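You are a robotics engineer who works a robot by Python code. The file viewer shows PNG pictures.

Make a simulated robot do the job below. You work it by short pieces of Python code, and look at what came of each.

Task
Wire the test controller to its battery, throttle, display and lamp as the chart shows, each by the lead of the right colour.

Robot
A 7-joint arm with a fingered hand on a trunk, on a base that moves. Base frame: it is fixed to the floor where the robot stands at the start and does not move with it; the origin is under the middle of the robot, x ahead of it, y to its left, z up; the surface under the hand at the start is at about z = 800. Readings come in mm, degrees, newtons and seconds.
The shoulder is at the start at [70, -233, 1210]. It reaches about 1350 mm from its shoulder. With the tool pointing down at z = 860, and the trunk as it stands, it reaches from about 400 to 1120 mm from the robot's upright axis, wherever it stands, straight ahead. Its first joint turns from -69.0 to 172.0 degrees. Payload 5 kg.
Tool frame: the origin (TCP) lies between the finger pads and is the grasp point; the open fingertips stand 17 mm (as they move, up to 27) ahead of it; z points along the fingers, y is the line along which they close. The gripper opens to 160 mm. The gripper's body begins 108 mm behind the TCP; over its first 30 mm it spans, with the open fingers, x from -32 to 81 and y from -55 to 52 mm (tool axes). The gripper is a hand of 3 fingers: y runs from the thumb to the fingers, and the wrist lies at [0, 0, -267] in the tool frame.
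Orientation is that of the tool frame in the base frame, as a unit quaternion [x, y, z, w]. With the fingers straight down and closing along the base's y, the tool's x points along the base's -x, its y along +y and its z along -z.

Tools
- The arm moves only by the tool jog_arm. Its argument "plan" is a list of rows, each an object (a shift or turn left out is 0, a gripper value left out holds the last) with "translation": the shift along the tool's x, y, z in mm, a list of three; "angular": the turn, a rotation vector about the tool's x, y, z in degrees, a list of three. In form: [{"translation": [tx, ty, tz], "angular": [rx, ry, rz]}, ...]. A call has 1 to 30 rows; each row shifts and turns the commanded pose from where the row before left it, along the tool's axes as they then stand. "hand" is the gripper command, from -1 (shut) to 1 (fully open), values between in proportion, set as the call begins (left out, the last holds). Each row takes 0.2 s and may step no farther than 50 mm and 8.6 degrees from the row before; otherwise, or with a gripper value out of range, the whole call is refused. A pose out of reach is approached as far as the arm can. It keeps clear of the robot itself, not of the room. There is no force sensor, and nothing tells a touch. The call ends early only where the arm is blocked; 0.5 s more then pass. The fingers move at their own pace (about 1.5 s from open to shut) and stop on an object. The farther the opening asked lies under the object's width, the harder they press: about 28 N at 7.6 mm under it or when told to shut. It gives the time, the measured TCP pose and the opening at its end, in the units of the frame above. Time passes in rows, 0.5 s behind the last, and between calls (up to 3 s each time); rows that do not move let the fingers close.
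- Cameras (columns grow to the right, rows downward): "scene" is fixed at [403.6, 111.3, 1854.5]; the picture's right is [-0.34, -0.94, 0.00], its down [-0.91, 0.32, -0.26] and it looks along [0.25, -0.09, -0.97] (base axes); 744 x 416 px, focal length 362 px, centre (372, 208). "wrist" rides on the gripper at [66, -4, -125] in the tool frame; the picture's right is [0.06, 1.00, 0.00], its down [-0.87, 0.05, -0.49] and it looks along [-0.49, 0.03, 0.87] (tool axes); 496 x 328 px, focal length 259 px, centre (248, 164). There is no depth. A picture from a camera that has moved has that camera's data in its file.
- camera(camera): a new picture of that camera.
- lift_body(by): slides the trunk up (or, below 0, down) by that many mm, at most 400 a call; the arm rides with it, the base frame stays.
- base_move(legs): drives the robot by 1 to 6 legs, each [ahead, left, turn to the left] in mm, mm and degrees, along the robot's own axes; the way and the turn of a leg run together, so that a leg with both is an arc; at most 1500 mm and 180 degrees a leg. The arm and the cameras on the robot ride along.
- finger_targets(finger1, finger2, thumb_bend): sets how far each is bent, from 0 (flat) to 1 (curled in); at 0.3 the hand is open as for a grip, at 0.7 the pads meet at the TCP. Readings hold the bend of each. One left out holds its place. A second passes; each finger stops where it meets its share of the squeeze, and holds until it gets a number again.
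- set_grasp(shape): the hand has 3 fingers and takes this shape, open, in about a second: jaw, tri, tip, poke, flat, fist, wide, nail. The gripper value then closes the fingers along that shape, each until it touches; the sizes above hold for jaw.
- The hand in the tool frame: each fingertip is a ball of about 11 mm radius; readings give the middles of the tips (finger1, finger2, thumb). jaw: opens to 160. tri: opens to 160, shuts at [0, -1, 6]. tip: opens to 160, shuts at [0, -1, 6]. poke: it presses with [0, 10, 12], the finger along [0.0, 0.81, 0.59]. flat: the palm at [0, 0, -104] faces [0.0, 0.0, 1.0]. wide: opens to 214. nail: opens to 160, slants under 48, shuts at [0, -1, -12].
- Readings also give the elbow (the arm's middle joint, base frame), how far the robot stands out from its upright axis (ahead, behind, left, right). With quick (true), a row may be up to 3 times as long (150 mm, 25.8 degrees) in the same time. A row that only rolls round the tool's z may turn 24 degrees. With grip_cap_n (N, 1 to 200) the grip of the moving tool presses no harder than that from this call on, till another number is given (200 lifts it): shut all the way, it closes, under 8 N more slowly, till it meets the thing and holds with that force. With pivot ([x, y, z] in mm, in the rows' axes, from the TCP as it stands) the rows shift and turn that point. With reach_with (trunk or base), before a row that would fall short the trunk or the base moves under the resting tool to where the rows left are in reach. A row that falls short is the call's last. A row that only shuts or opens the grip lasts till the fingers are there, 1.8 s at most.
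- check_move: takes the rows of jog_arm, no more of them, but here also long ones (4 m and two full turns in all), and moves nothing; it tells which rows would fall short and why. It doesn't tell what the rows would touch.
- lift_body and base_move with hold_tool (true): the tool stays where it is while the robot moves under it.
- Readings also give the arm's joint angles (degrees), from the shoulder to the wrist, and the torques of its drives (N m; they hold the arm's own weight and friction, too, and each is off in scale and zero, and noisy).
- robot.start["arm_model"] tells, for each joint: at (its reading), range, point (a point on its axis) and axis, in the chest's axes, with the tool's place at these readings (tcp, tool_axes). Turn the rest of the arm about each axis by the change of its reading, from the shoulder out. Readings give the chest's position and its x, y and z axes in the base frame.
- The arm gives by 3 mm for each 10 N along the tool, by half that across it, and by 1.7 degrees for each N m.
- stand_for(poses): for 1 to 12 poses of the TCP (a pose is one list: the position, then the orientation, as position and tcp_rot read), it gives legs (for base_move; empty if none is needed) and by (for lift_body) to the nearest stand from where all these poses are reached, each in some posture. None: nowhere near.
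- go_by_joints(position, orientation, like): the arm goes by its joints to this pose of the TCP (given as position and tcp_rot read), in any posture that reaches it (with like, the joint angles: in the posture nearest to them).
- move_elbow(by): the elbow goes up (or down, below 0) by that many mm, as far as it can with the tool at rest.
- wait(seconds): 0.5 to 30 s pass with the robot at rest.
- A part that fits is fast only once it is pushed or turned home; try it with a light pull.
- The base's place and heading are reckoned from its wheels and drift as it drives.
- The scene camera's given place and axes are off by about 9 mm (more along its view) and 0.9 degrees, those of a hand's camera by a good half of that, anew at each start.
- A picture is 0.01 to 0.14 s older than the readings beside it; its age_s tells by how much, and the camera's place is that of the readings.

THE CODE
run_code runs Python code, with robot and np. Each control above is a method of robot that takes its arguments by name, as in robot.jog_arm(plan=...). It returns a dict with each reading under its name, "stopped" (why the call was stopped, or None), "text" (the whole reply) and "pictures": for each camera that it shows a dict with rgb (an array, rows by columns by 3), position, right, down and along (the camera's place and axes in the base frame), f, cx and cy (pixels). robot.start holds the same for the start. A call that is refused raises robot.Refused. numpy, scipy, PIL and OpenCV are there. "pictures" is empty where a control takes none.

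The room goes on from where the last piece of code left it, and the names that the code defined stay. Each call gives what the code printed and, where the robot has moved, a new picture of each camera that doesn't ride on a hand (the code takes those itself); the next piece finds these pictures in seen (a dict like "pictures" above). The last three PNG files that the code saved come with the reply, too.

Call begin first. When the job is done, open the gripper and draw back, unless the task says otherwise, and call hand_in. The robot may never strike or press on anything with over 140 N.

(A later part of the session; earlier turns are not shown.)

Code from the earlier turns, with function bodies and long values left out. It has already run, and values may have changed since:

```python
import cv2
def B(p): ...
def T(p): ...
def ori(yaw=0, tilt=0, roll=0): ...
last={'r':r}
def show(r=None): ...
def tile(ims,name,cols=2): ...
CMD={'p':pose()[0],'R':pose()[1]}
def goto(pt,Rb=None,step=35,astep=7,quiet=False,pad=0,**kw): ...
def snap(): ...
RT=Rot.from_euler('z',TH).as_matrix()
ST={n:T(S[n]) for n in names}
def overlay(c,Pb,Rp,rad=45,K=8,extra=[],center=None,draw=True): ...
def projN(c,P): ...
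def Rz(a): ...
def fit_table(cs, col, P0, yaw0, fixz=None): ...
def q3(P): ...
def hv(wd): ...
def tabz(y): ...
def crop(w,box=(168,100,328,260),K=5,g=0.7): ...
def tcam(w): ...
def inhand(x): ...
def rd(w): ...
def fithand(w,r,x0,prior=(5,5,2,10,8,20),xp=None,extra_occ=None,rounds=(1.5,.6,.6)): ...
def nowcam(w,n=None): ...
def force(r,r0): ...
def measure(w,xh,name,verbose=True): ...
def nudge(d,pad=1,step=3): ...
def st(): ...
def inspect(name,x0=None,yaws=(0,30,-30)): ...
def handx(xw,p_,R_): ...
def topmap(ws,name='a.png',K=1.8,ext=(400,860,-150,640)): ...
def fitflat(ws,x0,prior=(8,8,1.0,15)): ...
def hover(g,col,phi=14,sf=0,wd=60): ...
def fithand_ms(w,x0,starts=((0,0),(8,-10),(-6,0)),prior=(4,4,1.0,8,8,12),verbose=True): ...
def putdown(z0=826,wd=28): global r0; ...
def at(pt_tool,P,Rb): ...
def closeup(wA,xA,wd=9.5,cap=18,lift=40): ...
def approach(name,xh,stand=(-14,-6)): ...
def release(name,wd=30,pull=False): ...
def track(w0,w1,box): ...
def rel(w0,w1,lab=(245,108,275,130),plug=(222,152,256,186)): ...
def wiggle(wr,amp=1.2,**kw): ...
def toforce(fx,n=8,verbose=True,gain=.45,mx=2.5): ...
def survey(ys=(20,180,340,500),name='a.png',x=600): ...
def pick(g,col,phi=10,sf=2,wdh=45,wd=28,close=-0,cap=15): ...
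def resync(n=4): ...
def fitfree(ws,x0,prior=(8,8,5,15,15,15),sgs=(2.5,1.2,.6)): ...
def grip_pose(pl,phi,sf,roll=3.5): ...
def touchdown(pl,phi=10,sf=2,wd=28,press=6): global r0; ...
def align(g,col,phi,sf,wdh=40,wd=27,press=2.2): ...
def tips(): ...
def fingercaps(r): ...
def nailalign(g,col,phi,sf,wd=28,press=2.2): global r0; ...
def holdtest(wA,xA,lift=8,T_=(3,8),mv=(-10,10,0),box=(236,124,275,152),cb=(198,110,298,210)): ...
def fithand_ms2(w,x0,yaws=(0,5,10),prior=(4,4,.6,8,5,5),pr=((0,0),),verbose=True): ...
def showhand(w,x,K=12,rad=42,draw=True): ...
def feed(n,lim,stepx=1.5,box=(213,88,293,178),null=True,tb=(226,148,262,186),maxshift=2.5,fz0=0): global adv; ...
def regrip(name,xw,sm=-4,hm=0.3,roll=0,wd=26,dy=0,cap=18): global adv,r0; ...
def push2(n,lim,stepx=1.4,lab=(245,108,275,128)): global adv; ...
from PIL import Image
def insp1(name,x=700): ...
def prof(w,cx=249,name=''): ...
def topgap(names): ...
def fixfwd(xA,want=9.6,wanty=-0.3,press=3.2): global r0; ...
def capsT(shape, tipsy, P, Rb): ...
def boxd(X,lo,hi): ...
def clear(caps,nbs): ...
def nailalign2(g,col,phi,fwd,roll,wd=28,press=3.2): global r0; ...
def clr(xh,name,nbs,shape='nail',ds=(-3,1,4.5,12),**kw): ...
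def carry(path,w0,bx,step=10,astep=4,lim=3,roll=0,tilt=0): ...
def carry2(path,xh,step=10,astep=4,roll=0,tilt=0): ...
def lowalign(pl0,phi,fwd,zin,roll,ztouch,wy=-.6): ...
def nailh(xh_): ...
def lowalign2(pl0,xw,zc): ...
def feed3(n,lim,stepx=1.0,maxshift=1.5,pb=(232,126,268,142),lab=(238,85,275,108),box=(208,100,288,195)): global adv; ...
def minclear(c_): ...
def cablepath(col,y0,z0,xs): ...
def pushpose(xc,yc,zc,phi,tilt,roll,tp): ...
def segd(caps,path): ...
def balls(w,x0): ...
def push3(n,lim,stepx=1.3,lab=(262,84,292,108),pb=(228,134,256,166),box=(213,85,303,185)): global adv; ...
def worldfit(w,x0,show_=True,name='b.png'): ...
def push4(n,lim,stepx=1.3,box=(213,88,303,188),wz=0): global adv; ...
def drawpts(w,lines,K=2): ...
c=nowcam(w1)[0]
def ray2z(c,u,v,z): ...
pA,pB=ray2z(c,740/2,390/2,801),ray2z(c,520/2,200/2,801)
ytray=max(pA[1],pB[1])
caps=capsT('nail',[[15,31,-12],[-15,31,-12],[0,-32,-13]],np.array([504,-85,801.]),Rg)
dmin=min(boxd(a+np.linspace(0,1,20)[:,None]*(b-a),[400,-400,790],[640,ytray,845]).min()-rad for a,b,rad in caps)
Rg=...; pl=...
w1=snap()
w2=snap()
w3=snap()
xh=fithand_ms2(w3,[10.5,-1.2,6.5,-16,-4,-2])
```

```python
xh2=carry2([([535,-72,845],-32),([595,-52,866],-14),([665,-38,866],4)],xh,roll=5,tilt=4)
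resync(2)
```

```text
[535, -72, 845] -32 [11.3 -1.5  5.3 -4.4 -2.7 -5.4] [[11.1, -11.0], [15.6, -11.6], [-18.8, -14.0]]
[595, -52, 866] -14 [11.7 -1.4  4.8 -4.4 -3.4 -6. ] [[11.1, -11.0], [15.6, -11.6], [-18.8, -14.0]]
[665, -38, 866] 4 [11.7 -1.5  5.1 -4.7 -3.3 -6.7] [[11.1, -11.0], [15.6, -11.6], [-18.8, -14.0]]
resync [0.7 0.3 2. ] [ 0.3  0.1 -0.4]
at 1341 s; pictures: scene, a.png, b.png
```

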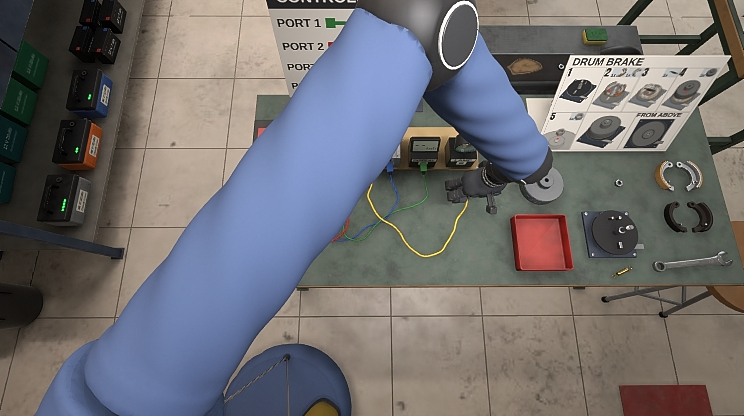

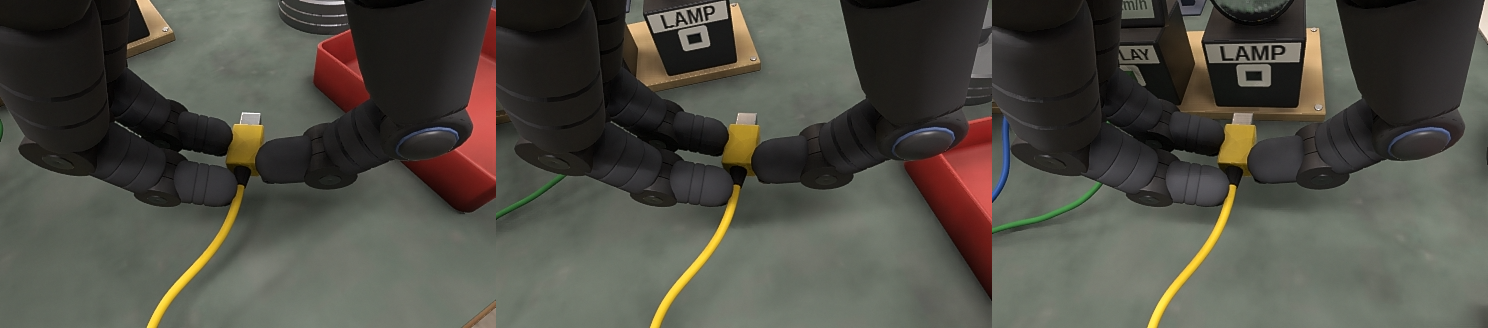

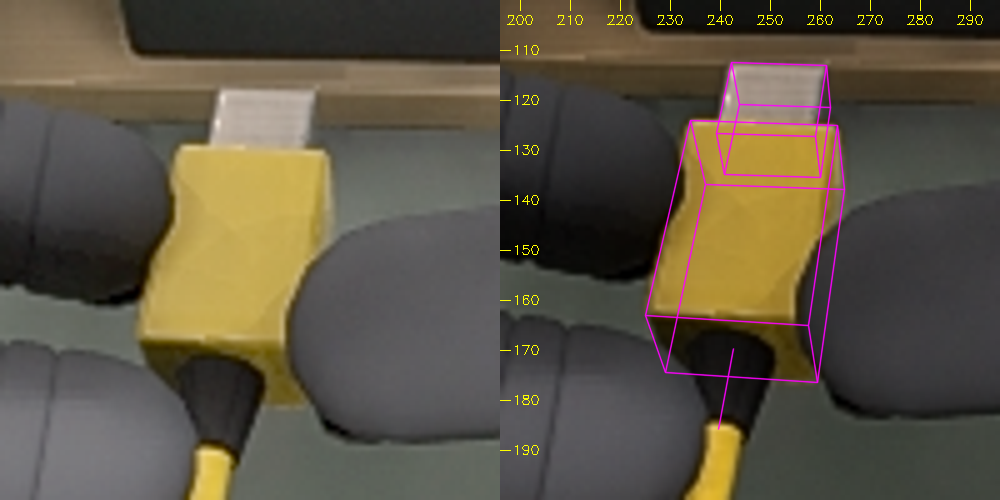

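```python
xh=np.array([11.2,-1.5,5.7,-4.4,-3.4,-5.5])
e=approach('lam',xh)
nudge([-3.3-e[0],-e[1]*.7,-e[2]*.6],pad=2);w=snap();e,a,im=measure(w,xh,'lam');tile([im],'b.png',1)
```

```text
T [721.7 -36.  841.7] yaw,roll,tilt [4.6 5.1 3.9] w 9.5 q [-5.1, 101.1, -110.0, 78.9, 33.3, 20.0, 59.1] stop None
tip - socket [-14.19, -1.01, -1.51] ypr [ 0.1  0.  -0.1] fit [ 0.5  0.9 13.4  9.3] true-cmd [-0.2 -1.1 -1.5]
tip - socket [-5.3, -0.59, 1.42] ypr [ 0.1  0.  -0.1] fit [ 0.8 -0.1 13.7 10.1] true-cmd [ 0.5 -1.7 -0.1]
[([10.6, -1.5, 6.4, -4.8, -3.7, -6.7], 0.466)]
tip - socket [-2.62, -0.28, 0.39] ypr [ 0.1  0.1 -0.1] fit [ 1.2 -1.  13.5 10.3] true-cmd [ 1.2 -1.8 -0.3]
at 1347 s; pictures: scene, a.png, b.png
```

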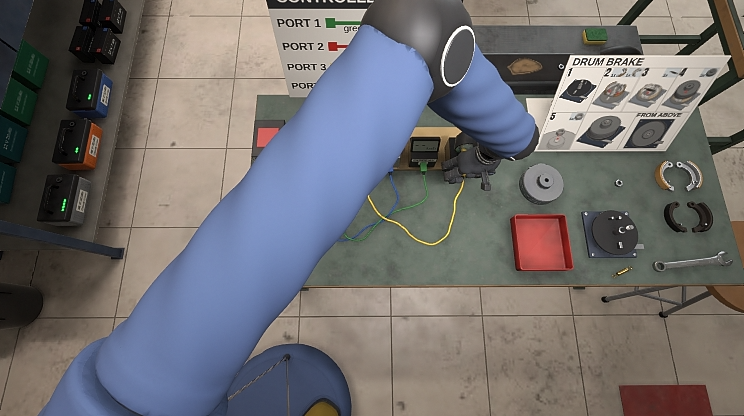

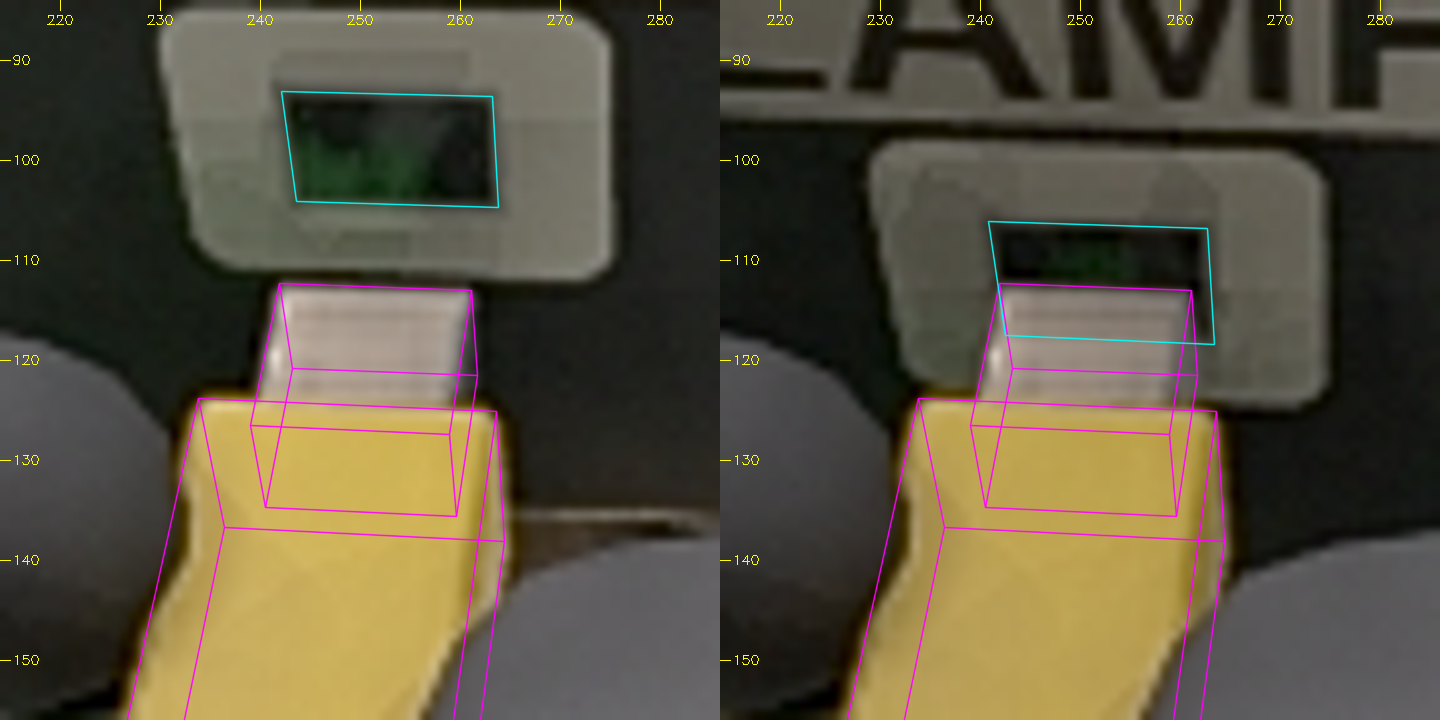

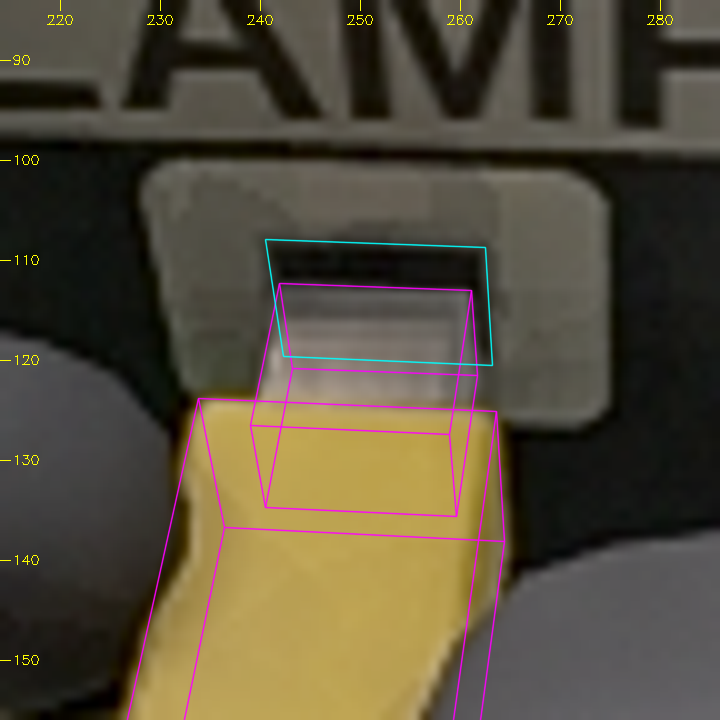

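```python
nudge([0,.15,-.15]);r0=last['r'];adv=-2.7;snap();feed(8,5.5,null=False,tb=(228,152,258,184))
```

```text
-1.2 F [ 0.3 -0.1 -0.8] j7 -0.05 cmd [733.  -34.3 844.3] shift [0. 0.]
0.3 F [ 0.1 -0.  -0.6] j7 -0.01 cmd [734.5 -34.3 844.3] shift [0. 0.]
1.8 F [ 1.5  0.5 -1.2] j7 0.02 cmd [736.  -34.3 844.3] shift [0.  0.4]
3.3 F [1.8 0.5 0.1] j7 -0.04 cmd [737.5 -34.3 844.3] shift [0.  0.5]
4.8 F [3.7 0.4 0.5] j7 0.03 cmd [739.  -34.3 844.3] shift [0.  0.8]
6.3 F [2.3 0.1 0.3] j7 -0.02 cmd [740.5 -34.3 844.3] shift [-0.1  0.6]
7.8 F [ 3.8 -0.1  0.8] j7 0.01 cmd [742.  -34.3 844.3] shift [-0.1  0.8]
9.3 F [4.8 0.1 1.2] j7 -0.01 cmd [743.5 -34.3 844.3] shift [-0.1  1.1]
at 1352 s; pictures: scene, a.png
```

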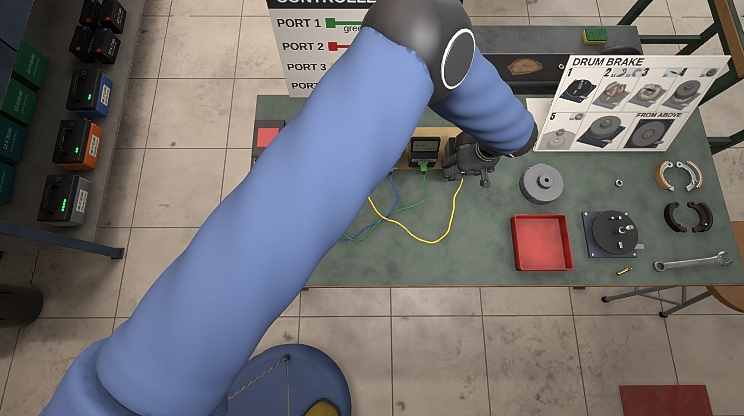

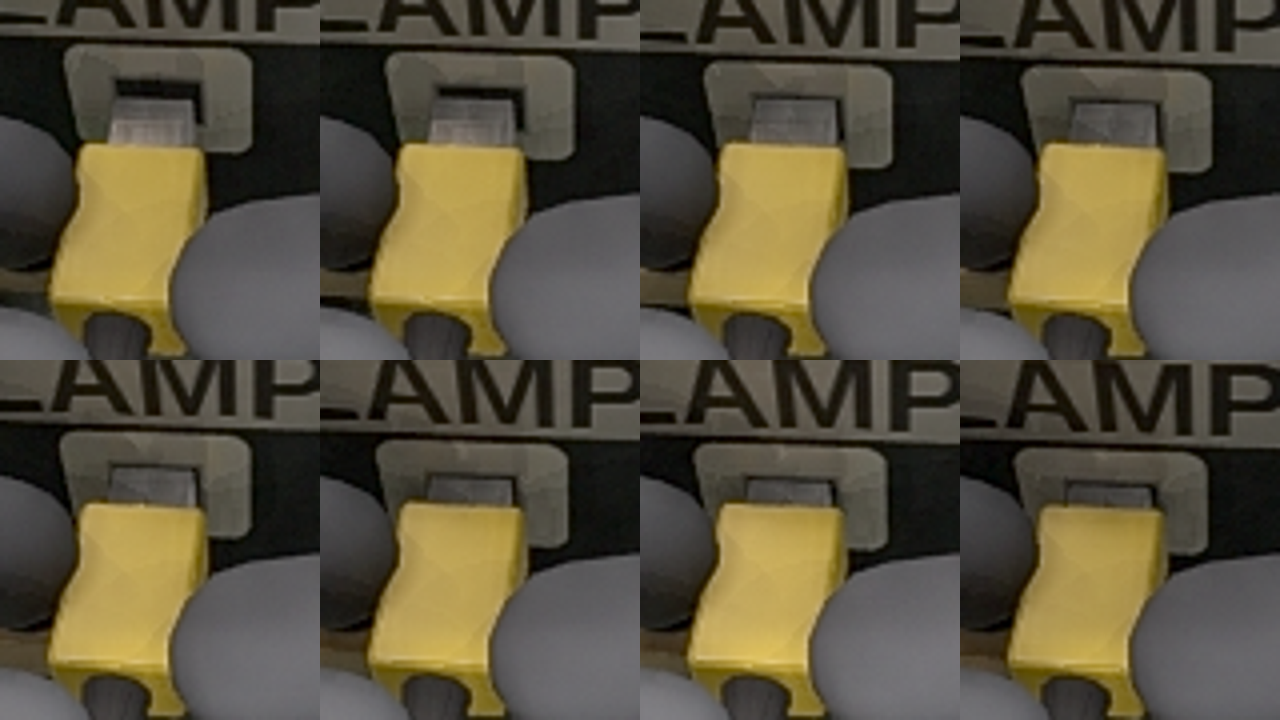

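```python
last['r']=robot.jog_arm(plan=[{}]*3,hand=-1,grip_cap_n=13);snap();st();feed(9,13.5,null=False,tb=(228,152,258,184),maxshift=3)
```

```text
F [4.6 0.7 1.6] err [-1.3 -1.7 -1.6] rot [-0.2  0.   0. ] w 8.2 dtq [2.28, 4.12, 2.74, -3.42, 0.96, -1.04, -0.03]
10.8 F [6.7 0.4 2.2] j7 -0.03 cmd [745.  -34.3 844.3] shift [-0.4  0.2]
12.3 F [ 8.4 -0.1  3.1] j7 -0.03 cmd [746.5 -34.3 844.3] shift [-0.4  0.4]
13.8 F [ 7.5 -0.2  2.5] j7 -0.06 cmd [748.  -34.3 844.3] shift [-0.4  0.6]
15.3 F [ 7.6 -0.1  2.1] j7 0.0 cmd [749.5 -34.3 844.3] shift [-0.4  0.6]
16.8 F [ 9.3 -0.9  2.3] j7 -0.06 cmd [751.  -34.3 844.3] shift [-0.5  0.6]
18.3 F [11.3 -1.   2.3] j7 -0.04 cmd [752.5 -34.3 844.3] shift [-0.6  0.8]
19.8 F [14.4 -2.   3.6] j7 -0.01 cmd [754.  -34.3 844.3] shift [-0.6  1.4]
at 1356 s; pictures: scene, a.png
```

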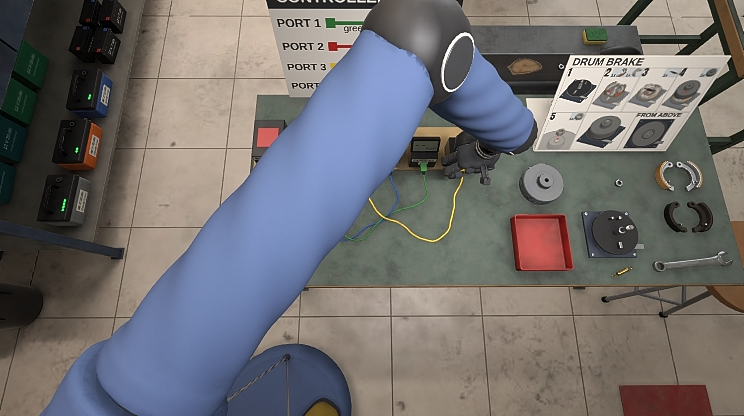

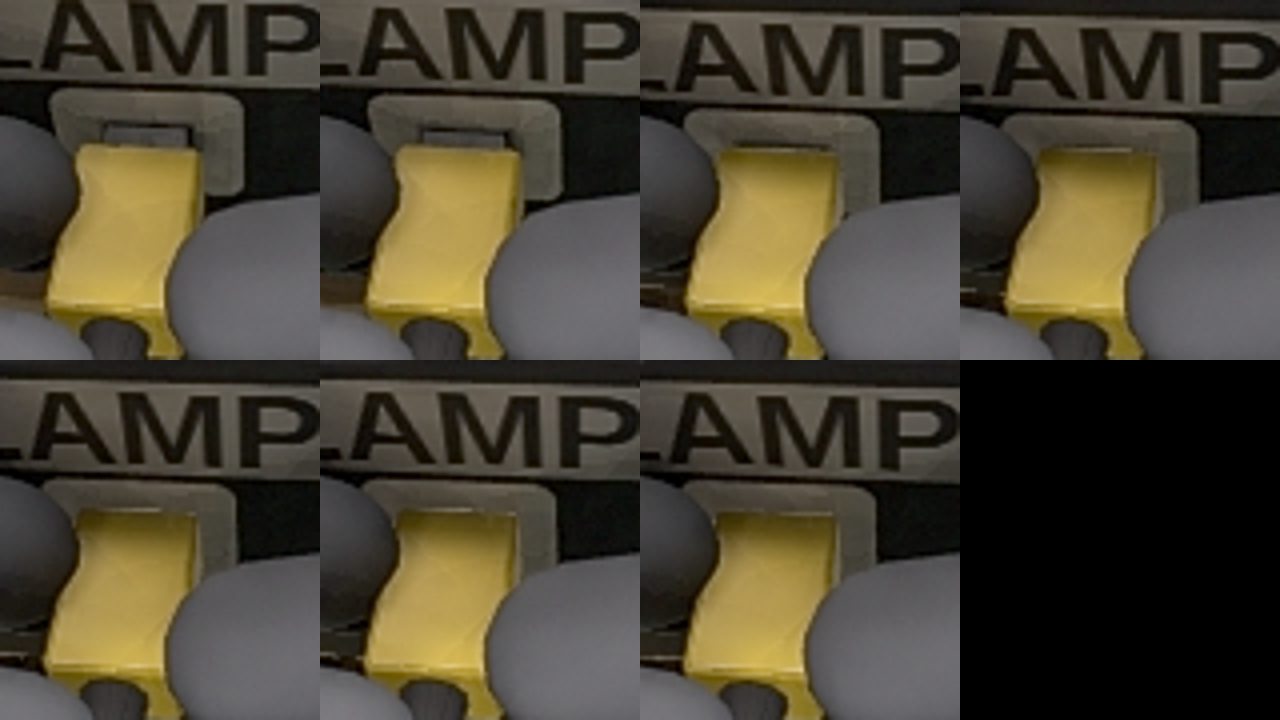

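```python
wr=snap();toforce(0.5);w2=snap();toforce(-4);w3=snap();toforce(8);toforce(.5);w4=snap()
tile([crop(w_,(213,88,293,178),4) for w_ in (wr,w2,w3,w4)],'b.png',4)
last['r']=robot.jog_arm(plan=[{}]*4,hand=hv(32));st()
nudge([-12,0,26],step=8);goto([685,-37,895],ori(0,0),step=12,astep=4,quiet=True)
last['r']=robot.set_grasp(shape='jaw')
order=['lam','dis','p4','p3','p2','p1','thr','bat']
wf={n:insp1(n) for n in order}
tile([prof(wf[n],name=n) for n in order[::-1]],'c.png',4)
```

```text
[746.7 -34.3 844.3] F [ 1.2  1.9 -0.8] err [ 0.5 -1.   0.1] rot [-0.1 -0.2  0.2] w 7.6 dtq [1.82, 0.08, 2.06, 0.01, 0.7, -0.02, -0.07]
[743.9 -34.9 844.3] F [-3.9  1.3 -0.2] err [ 2.7 -0.3  0.5] rot [-0.2  0.   0.1] w 7.7 dtq [-0.66, -2.02, -0.72, 3.27, -0.18, 1.12, -0.09]
[751.4 -35.1 844.3] F [ 7.1 -1.1  3.9] err [-3.5 -1.5  1. ] rot [-0.2  0.1  0.1] w 7.4 dtq [3.2, 7.17, 2.45, -7.92, 0.76, -1.79, -0.03]
[745.9 -34.7 844.3] F [0.4 0.7 1.2] err [ 1.6 -1.5  1.1] rot [-0.2  0.   0.1] w 7.4 dtq [0.51, 1.95, 1.08, -0.36, 0.28, -0.01, -0.09]
F [-0.1  0.2  0.2] err [-0.7 -1.4 -0.7] rot [-0.2  0.   0.1] w 31.1 dtq [0.58, 0.47, 0.3, -0.37, 0.01, 0.09, 0.03]
at 1383 s; pictures: scene, b.png
```

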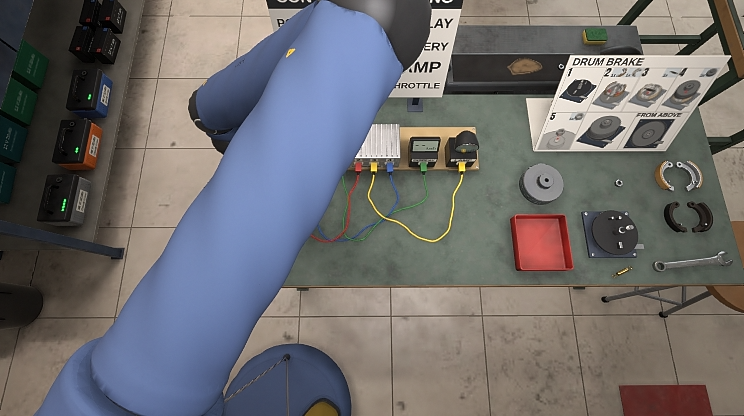

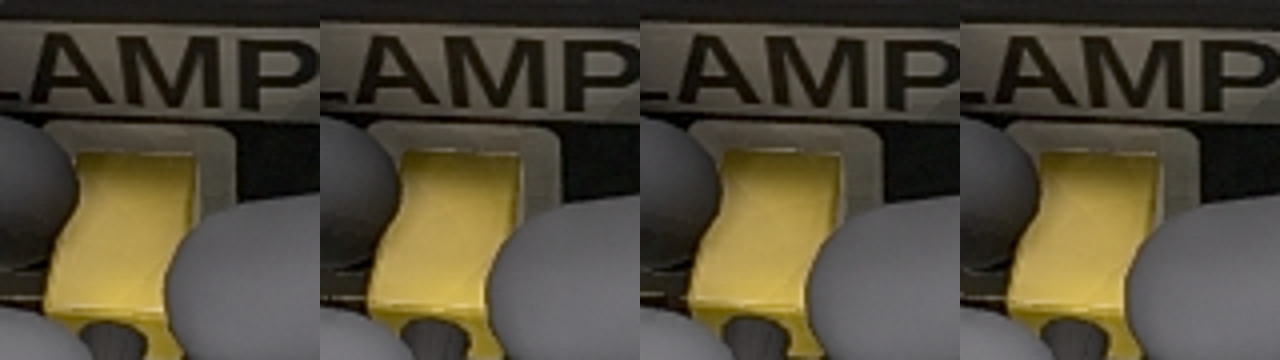

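```python
tile([cv2.resize(prof(wf[n],name=n),(400,400),interpolation=cv2.INTER_AREA) for n in order[::-1]],'b.png',4)
goto([660,500,900],ori(0,0),hand=hv(60),quiet=True)
goto([655,480,900],ori(90,0),astep=8,quiet=True);goto([660,480,900],ori(178,0),astep=8,quiet=True)
ims=[]
for n in order[::-1]:
    R_=ori(178,-10);y=ST[n][1]
    goto([700,y-6,892],R_,step=20,astep=5,quiet=True);goto([723,y-6,890],R_,step=10,pad=3,quiet=True);w=snap()
    c=nowcam(w)[0];uv=projN(c,B([765,y,855.]));u,v=int(uv[0]),int(uv[1])
    im=w['rgb'][v-22:v+28,u-25:u+25];im=cv2.resize((255*(im/255.)**.7).astype(np.uint8),None,fx=8,fy=8,interpolation=cv2.INTER_CUBIC);cv2.putText(im,n,(10,30),0,.9,(255,255,0),2);ims.append(im)
    goto([700,y-6,892],R_,step=20,quiet=True)
tile(ims,'a.png',4);show()
```

```text
T [702.4 -44.  892.4] yaw,roll,tilt [178.1   0.2 -10.3] w 59.8 q [-23.3, 105.3, -100.2, 89.2, 38.8, 5.0, -115.5] stop None
at 1418 s; pictures: scene, b.png, a.png
```

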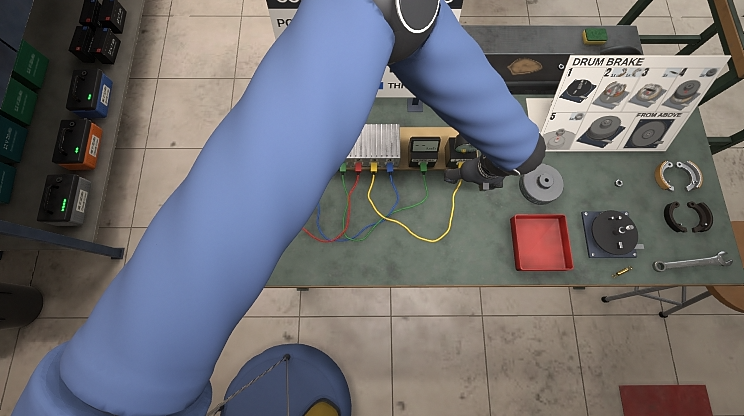

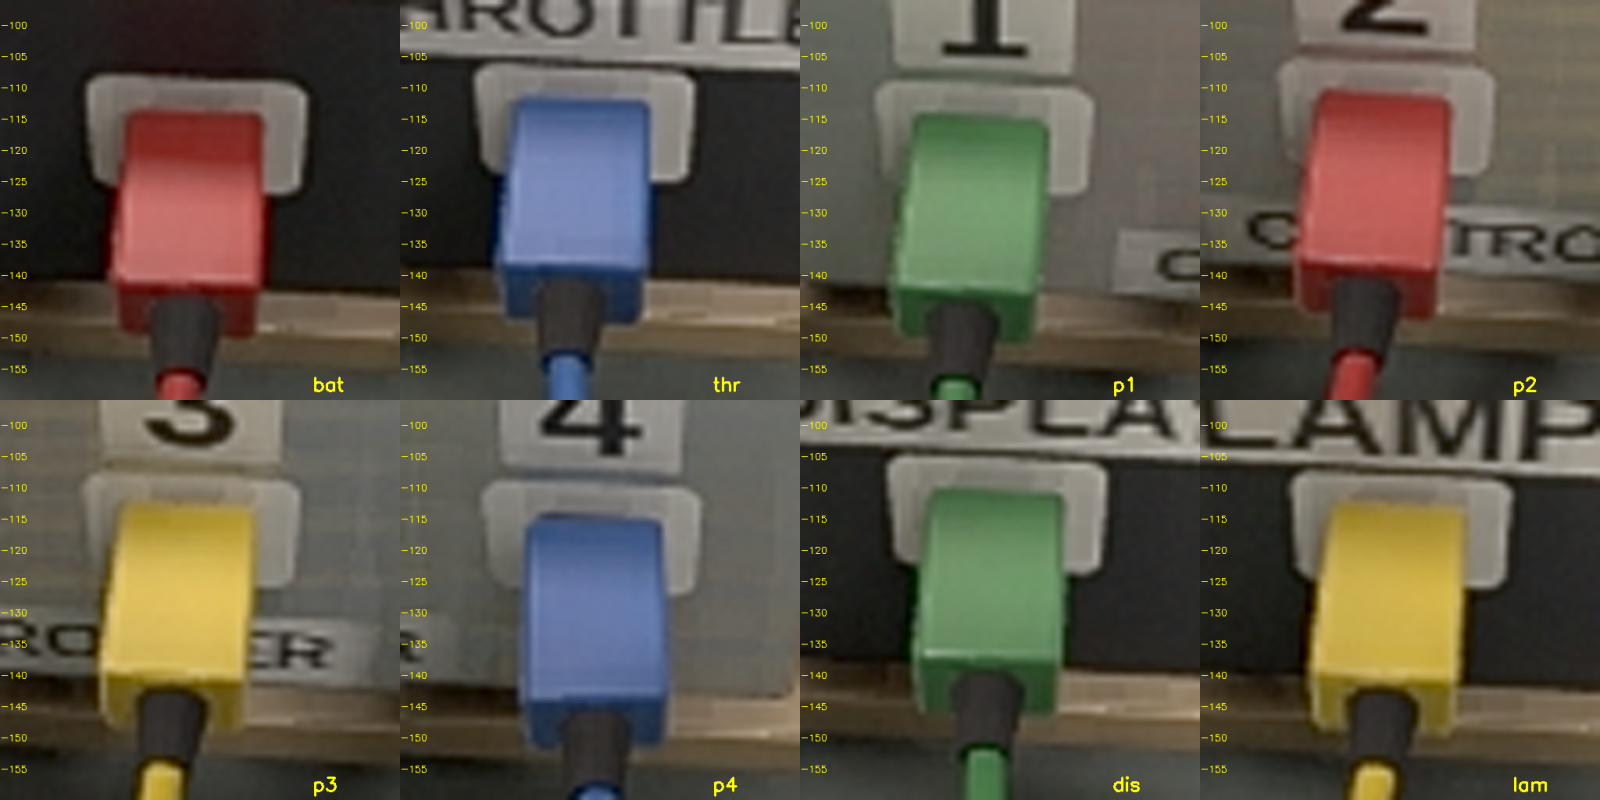

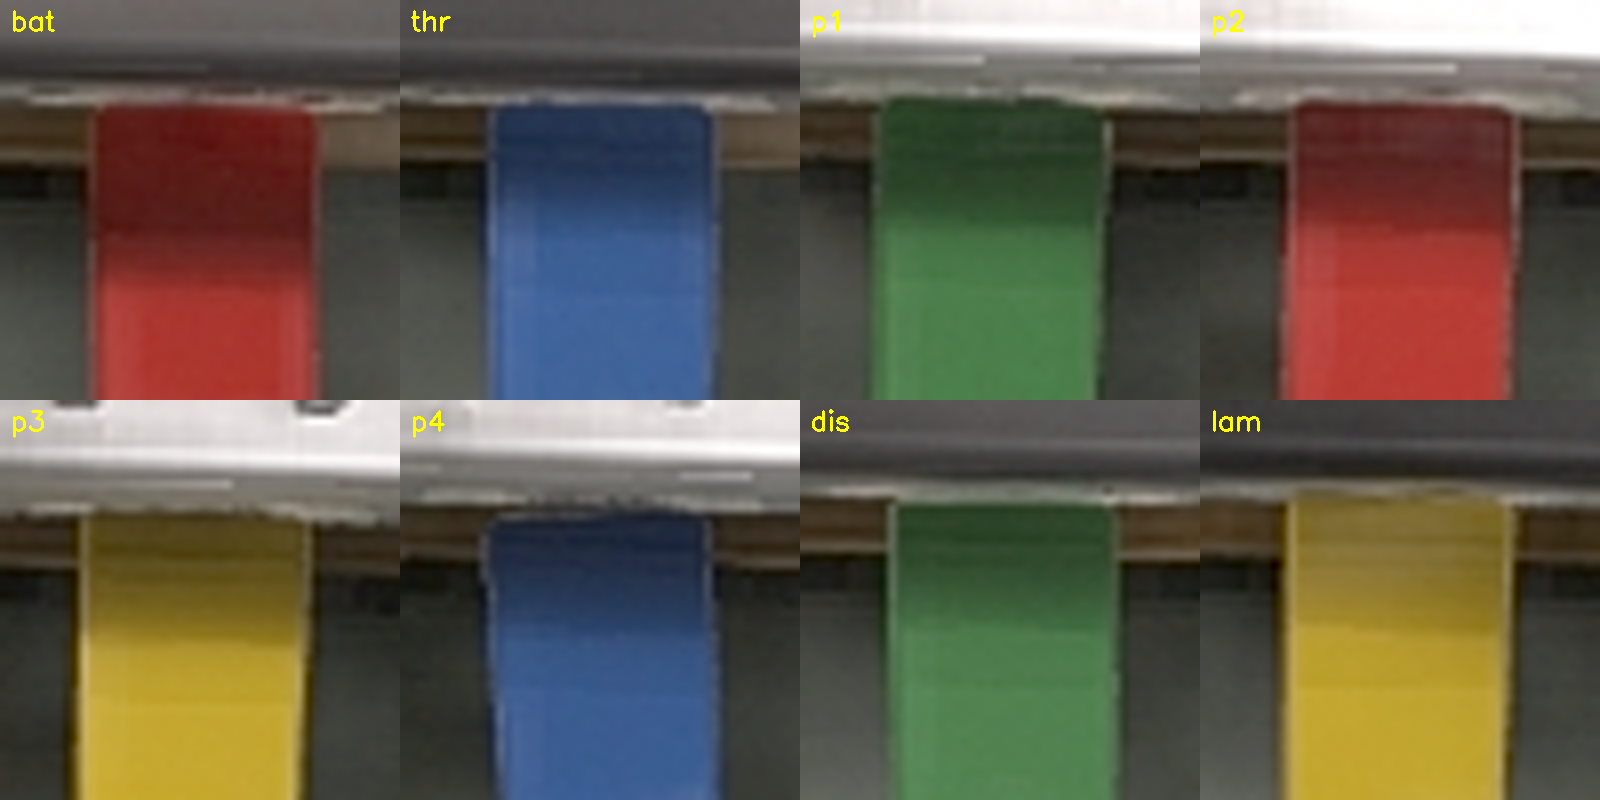

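```python
goto([655,60,900],ori(178,0),step=25,quiet=True);goto([655,120,900],ori(90,0),astep=8,quiet=True);goto([660,178,900],ori(0,0),astep=8,quiet=True)
xw=inspect('p4',[757,177.5,848.5,3,4,0])
```

```text
p4 [757.5 178.2 848.6   3.7   1.6  -0.9] gap -0.1
at 1432 s; pictures: scene, a.png
```

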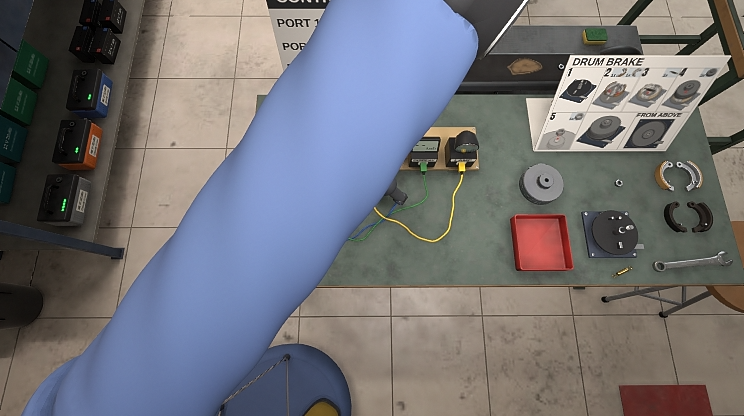

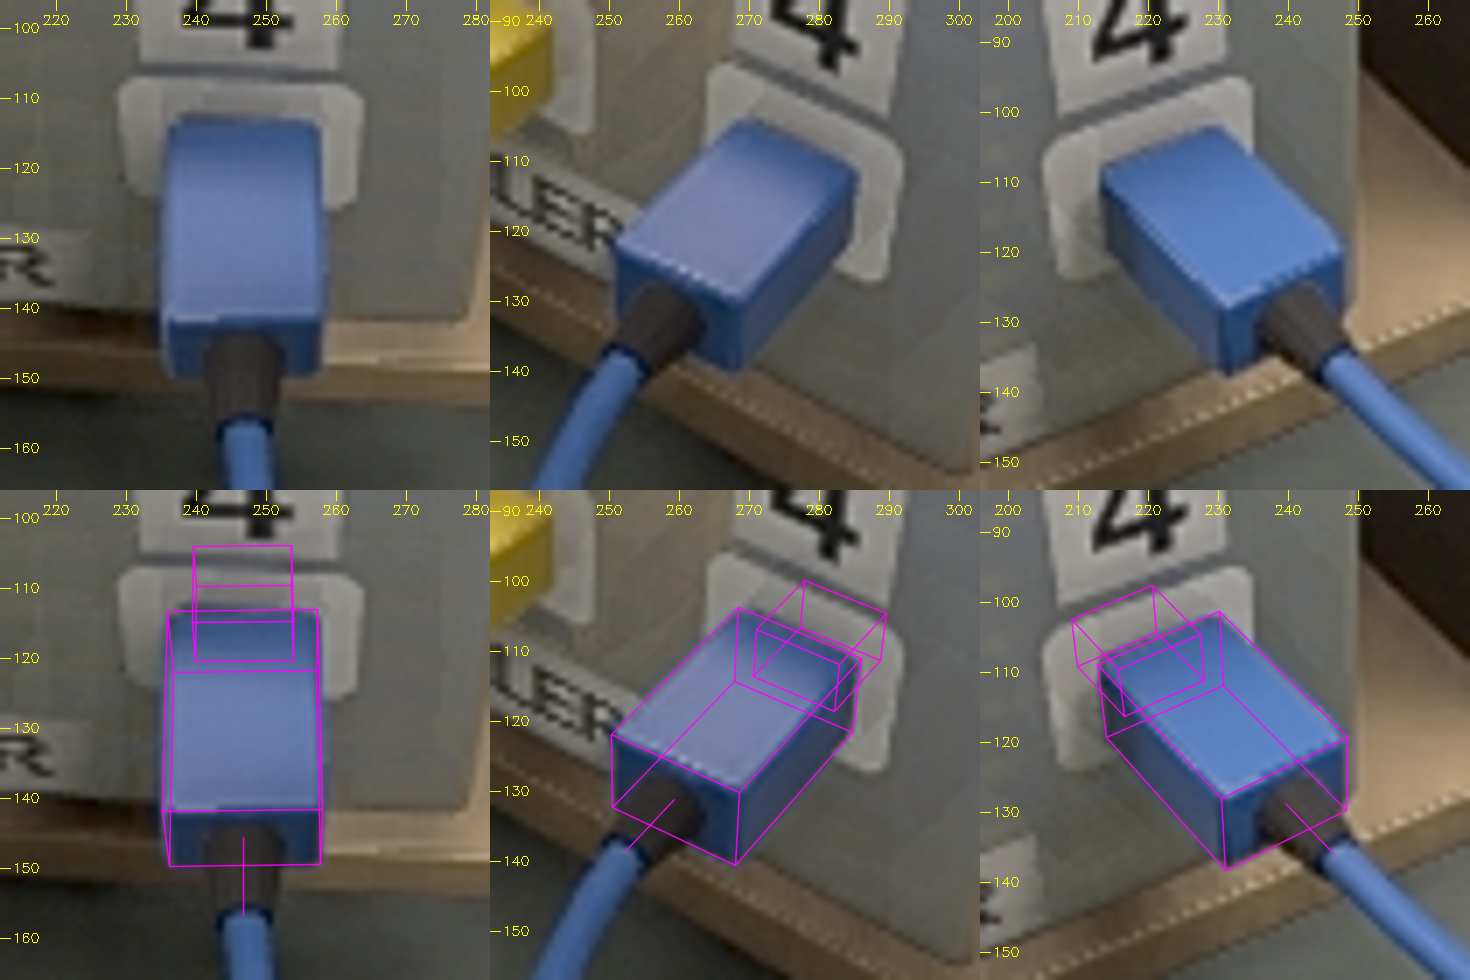

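```python
goto([685,177,895],ori(30,0),step=12,astep=6,hand=hv(20),pad=3,grip_cap_n=20,quiet=True)
last['r']=robot.finger_targets(finger1=.53,finger2=.66,thumb_bend=.66)
tpc=[[15,45,7],[-15,12.5,5.2],[0,-9,3.2]]
Pp,Rp=pushpose(734.3,177.2,847.8,32,3,3.5,tpc)
c_=clear(capsT('jaw',last['r']['fingertips'],Pp,Rp),['p3']);print(c_)
goto(Pp+[-10,0,34],Rp,step=10,astep=4,pad=1,quiet=True);goto(Pp+[-5,0,24],Rp,step=6,pad=2,quiet=True);resync(3);r0=last['r']
goto(Pp+[-5,0,0],Rp,step=4,pad=1,quiet=True);st();goto(Pp,Rp,step=2,pad=2,quiet=True);st();r0=last['r'];w1=snap();worldfit(w1,[757.3,178.2,848.3,3.7,2.5,0],name='c.png')
```

```text
{'p3': {'body': (10.0, 'f2'), 'boot': (8.3, 'f2'), 'cable': (4.9, 'f2')}, 'face': (14.5, 'th')}
resync [-0.1 -0.9 -1.3] [-0.4  0.1 -0. ]
F [-0.  -0.1  0.4] err [0.8 1.6 1. ] rot [ 0.3 -0.4  0.1] w 50.7 dtq [-0.17, 1.1, 0.2, 1.19, -0.02, -0.1, 0.02]
F [-0.  -0.   1.6] err [ 1.1  1.2 -1.3] rot [ 0.2 -0.3  0.1] w 50.7 dtq [0.36, 1.99, 0.12, 1.19, 0.05, -0.12, 0.0]
plug world [759.2 179.1 845.9] ypr [ 3.8  3.9 -1.8] balls [[-25.0, 19.7, 2.4], [-19.6, -22.0, -0.1]] [[732.9, 197.2, 845.9], [741.0, 155.9, 845.2]]
at 1443 s; pictures: scene, c.png
```

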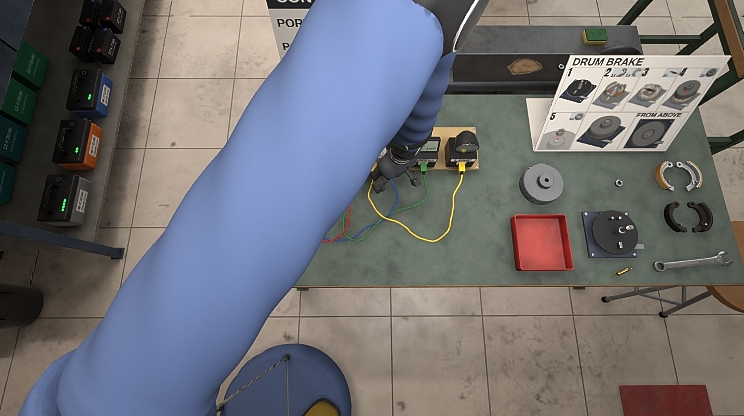

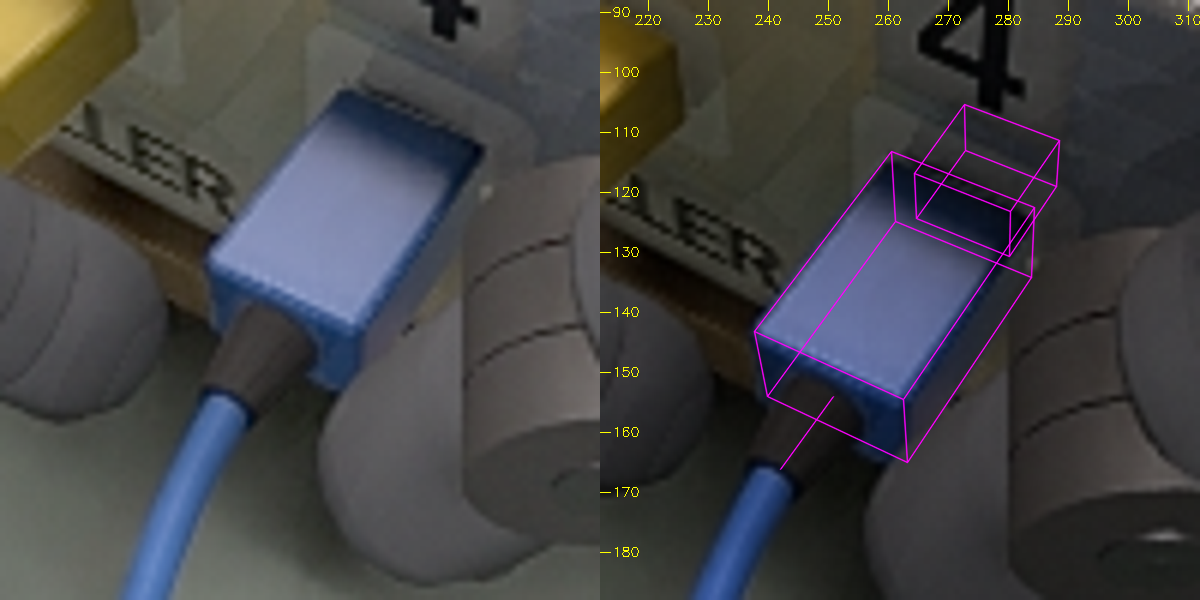

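```python
last['r']=robot.finger_targets(finger2=.715,thumb_bend=.705);st();print(tips())
nudge([0.5,1.4,0.8]);st();adv=0;w=snap();worldfit(w,[757.3,178.4,848.8,1,1,0])
push4(9,13.5)
```

```text
F [ 4.8 -2.5  4.7] err [-2.2  0.7 -0.3] rot [ 0.3 -0.2  0.1] w 44.1 dtq [0.3, 4.87, 0.92, -7.41, 0.47, -1.35, 0.09]
[[42.8, 6.2], [9.2, 3.9], [-13.1, 3.0]]
F [ 5.1 -2.   3.4] err [-1.7 -0.2 -1.7] rot [ 0.2 -0.2  0.1] w 41.8 dtq [0.72, 4.45, 1.16, -6.44, 0.59, -1.39, 0.02]
plug world [756.6 179.1 846.2] ypr [ 10.4 -12.4   0.5] balls [[-18.6, 13.4, -3.8], [-24.0, -11.1, -5.1]] [[735.5, 188.9, 846.6], [734.4, 163.8, 846.3]]
1.3 F [ 5.  -1.1  3.3] j7 0.0 mid [734.9 177.3 846.6] rel [0.62, 1.25] [[11.2, 5.3], [-10.7, 4.4]]
2.6 F [ 6.6 -1.6  4.8] j7 0.03 mid [735.4 177.  846. ] rel [0.25, 0.88] [[10.4, 6.1], [-11.3, 4.2]]
3.9 F [ 9.8 -2.6  6.6] j7 0.08 mid [734.5 177.7 846.2] rel [0.88, 1.12] [[10.6, 5.6], [-12.2, 5.2]]
5.2 F [10.9 -0.6  7.3] j7 0.05 mid [735.7 178.7 845.6] rel [0.88, 2.0] [[11.9, 6.7], [-10.1, 4.2]]
6.5 F [13.3 -2.4 10.1] j7 0.08 mid [735.5 177.8 847.1] rel [0.88, 1.88] [[10.6, 5.2], [-12.2, 3.7]]
7.8 F [14.7 -2.6 11.9] j7 0.05 mid [735.7 177.6 847.1] rel [0.75, 1.75] [[10.6, 5.2], [-12.2, 3.7]]
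at 1450 s; pictures: scene, b.png, a.png
```

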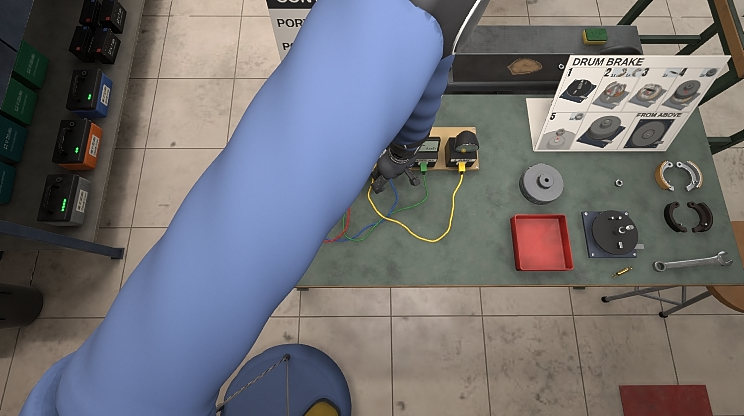

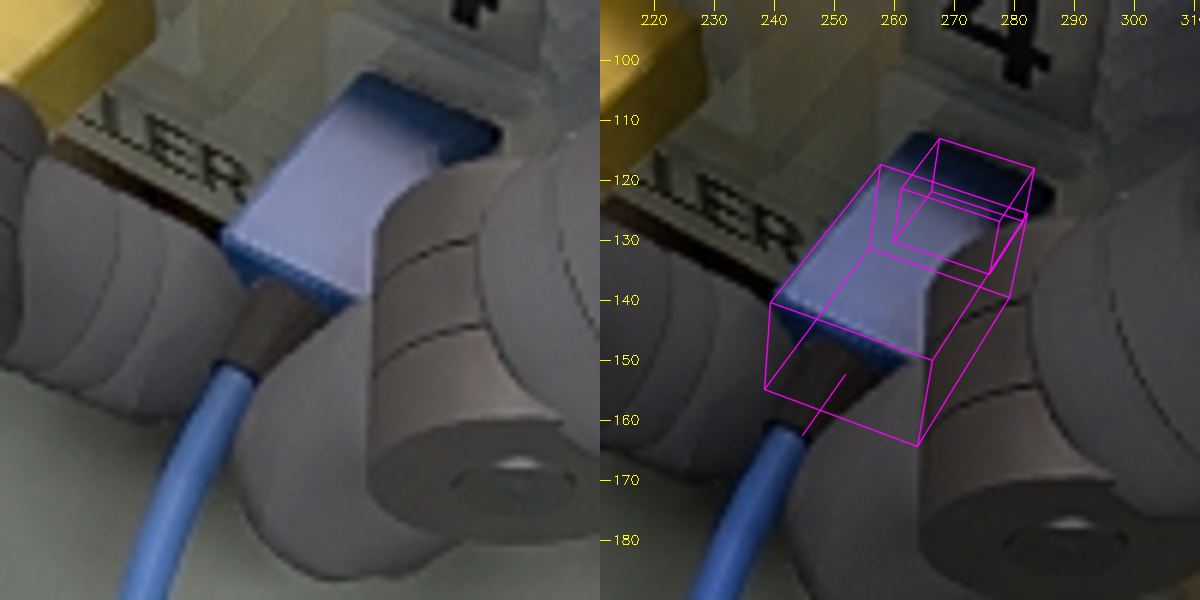

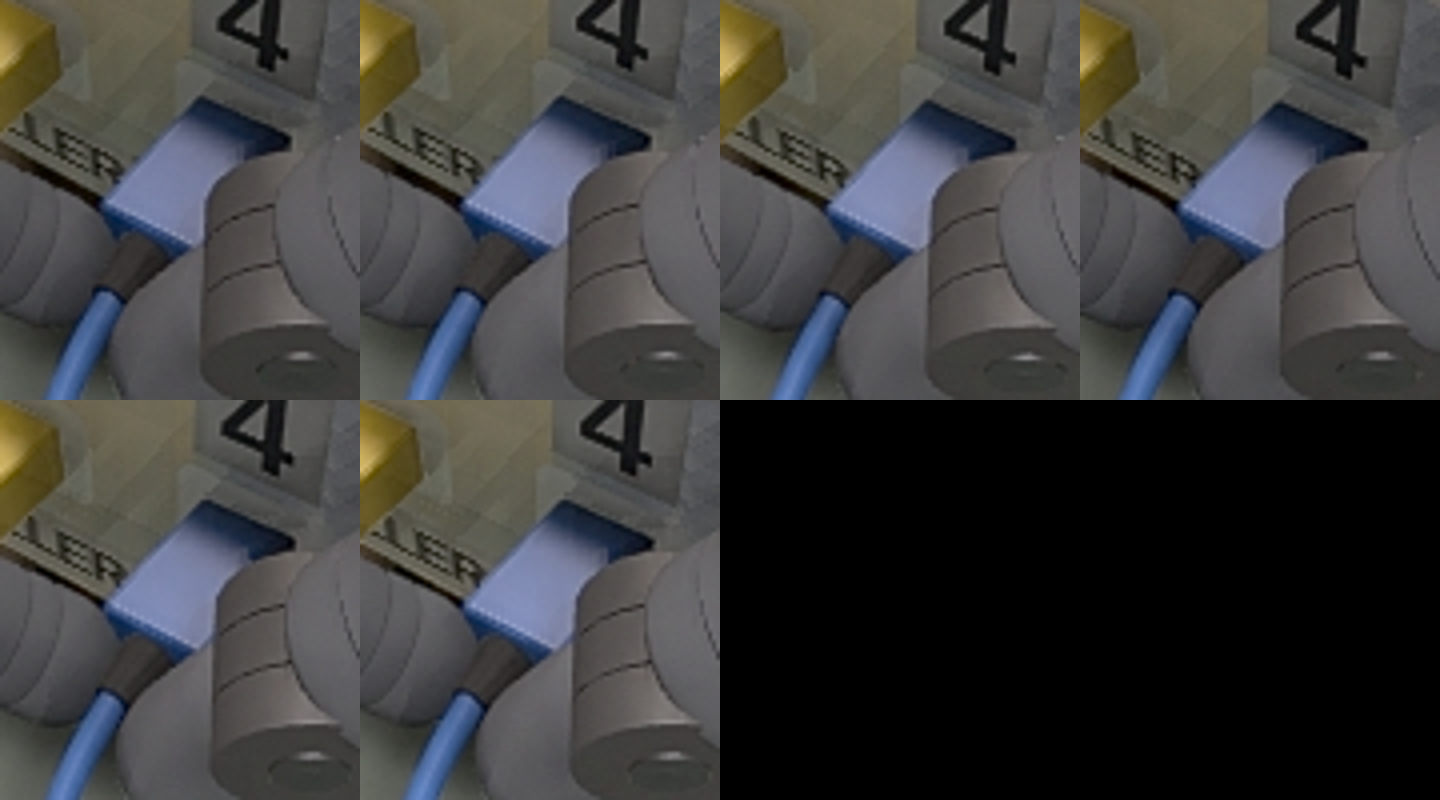

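```python
nudge([0,.6,-1.4]);st();toforce(3.5)
last['r']=robot.finger_targets(finger2=.66,thumb_bend=.66);st();print(tips())
nudge([-6,0,0],step=3);nudge([-6,0,36],step=8)
goto([690,178,895],ori(0,0),step=12,astep=4,quiet=True)
last['r']=robot.set_grasp(shape='jaw')
o2=['p4','p3','p2','p1'];wf2={n:insp1(n) for n in o2}
tile([cv2.resize(prof(wf2[n],name=n),(400,400),interpolation=cv2.INTER_AREA) for n in o2[::-1]],'b.png',4)
goto([660,300,900],ori(0,0),hand=hv(60),quiet=True)
goto([655,300,900],ori(90,0),astep=8,quiet=True);goto([660,310,900],ori(178,0),astep=8,quiet=True)
ims=[]
for n in o2[::-1]+['dis']:
    R_=ori(178,-10);y=ST[n][1]
    goto([705,y-6,892],R_,step=20,astep=5,quiet=True);goto([723,y-6,890],R_,step=10,pad=3,quiet=True);w=snap()
    c=nowcam(w)[0];uv=projN(c,B([765,y,855.]));u,v=int(uv[0]),int(uv[1])
    im=w['rgb'][v-22:v+28,u-25:u+25];im=cv2.resize((255*(im/255.)**.7).astype(np.uint8),None,fx=8,fy=8,interpolation=cv2.INTER_CUBIC);cv2.putText(im,n,(10,30),0,.9,(255,255,0),2);ims.append(im)
    goto([705,y-6,892],R_,step=20,quiet=True)
tile(ims,'a.png',3)
```

```text
F [14.5 -0.1  5.1] err [-7.7 -1.5  1. ] rot [ 0.2  0.3 -0. ] w 41.3 dtq [6.47, 8.36, 6.65, -13.76, 3.11, -3.12, -0.02]
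[728.4 175.9 850.8] F [ 4.4 -0.6  1.6] err [-0.5 -0.9 -0.7] rot [ 0.2 -0.2 -0. ] w 43.2 dtq [1.55, 2.28, 1.59, -5.29, 0.79, -0.98, -0.01]
F [-0.2  0.7 -1.4] err [1.9 0.3 0.3] rot [ 0.2 -0.3 -0. ] w 51.7 dtq [0.21, -1.76, -0.02, 0.04, 0.14, 0.21, 0.0]
[[42.8, 6.2], [17.9, 6.3], [-21.7, 5.3]]
at 1488 s; pictures: scene, b.png, a.png
```

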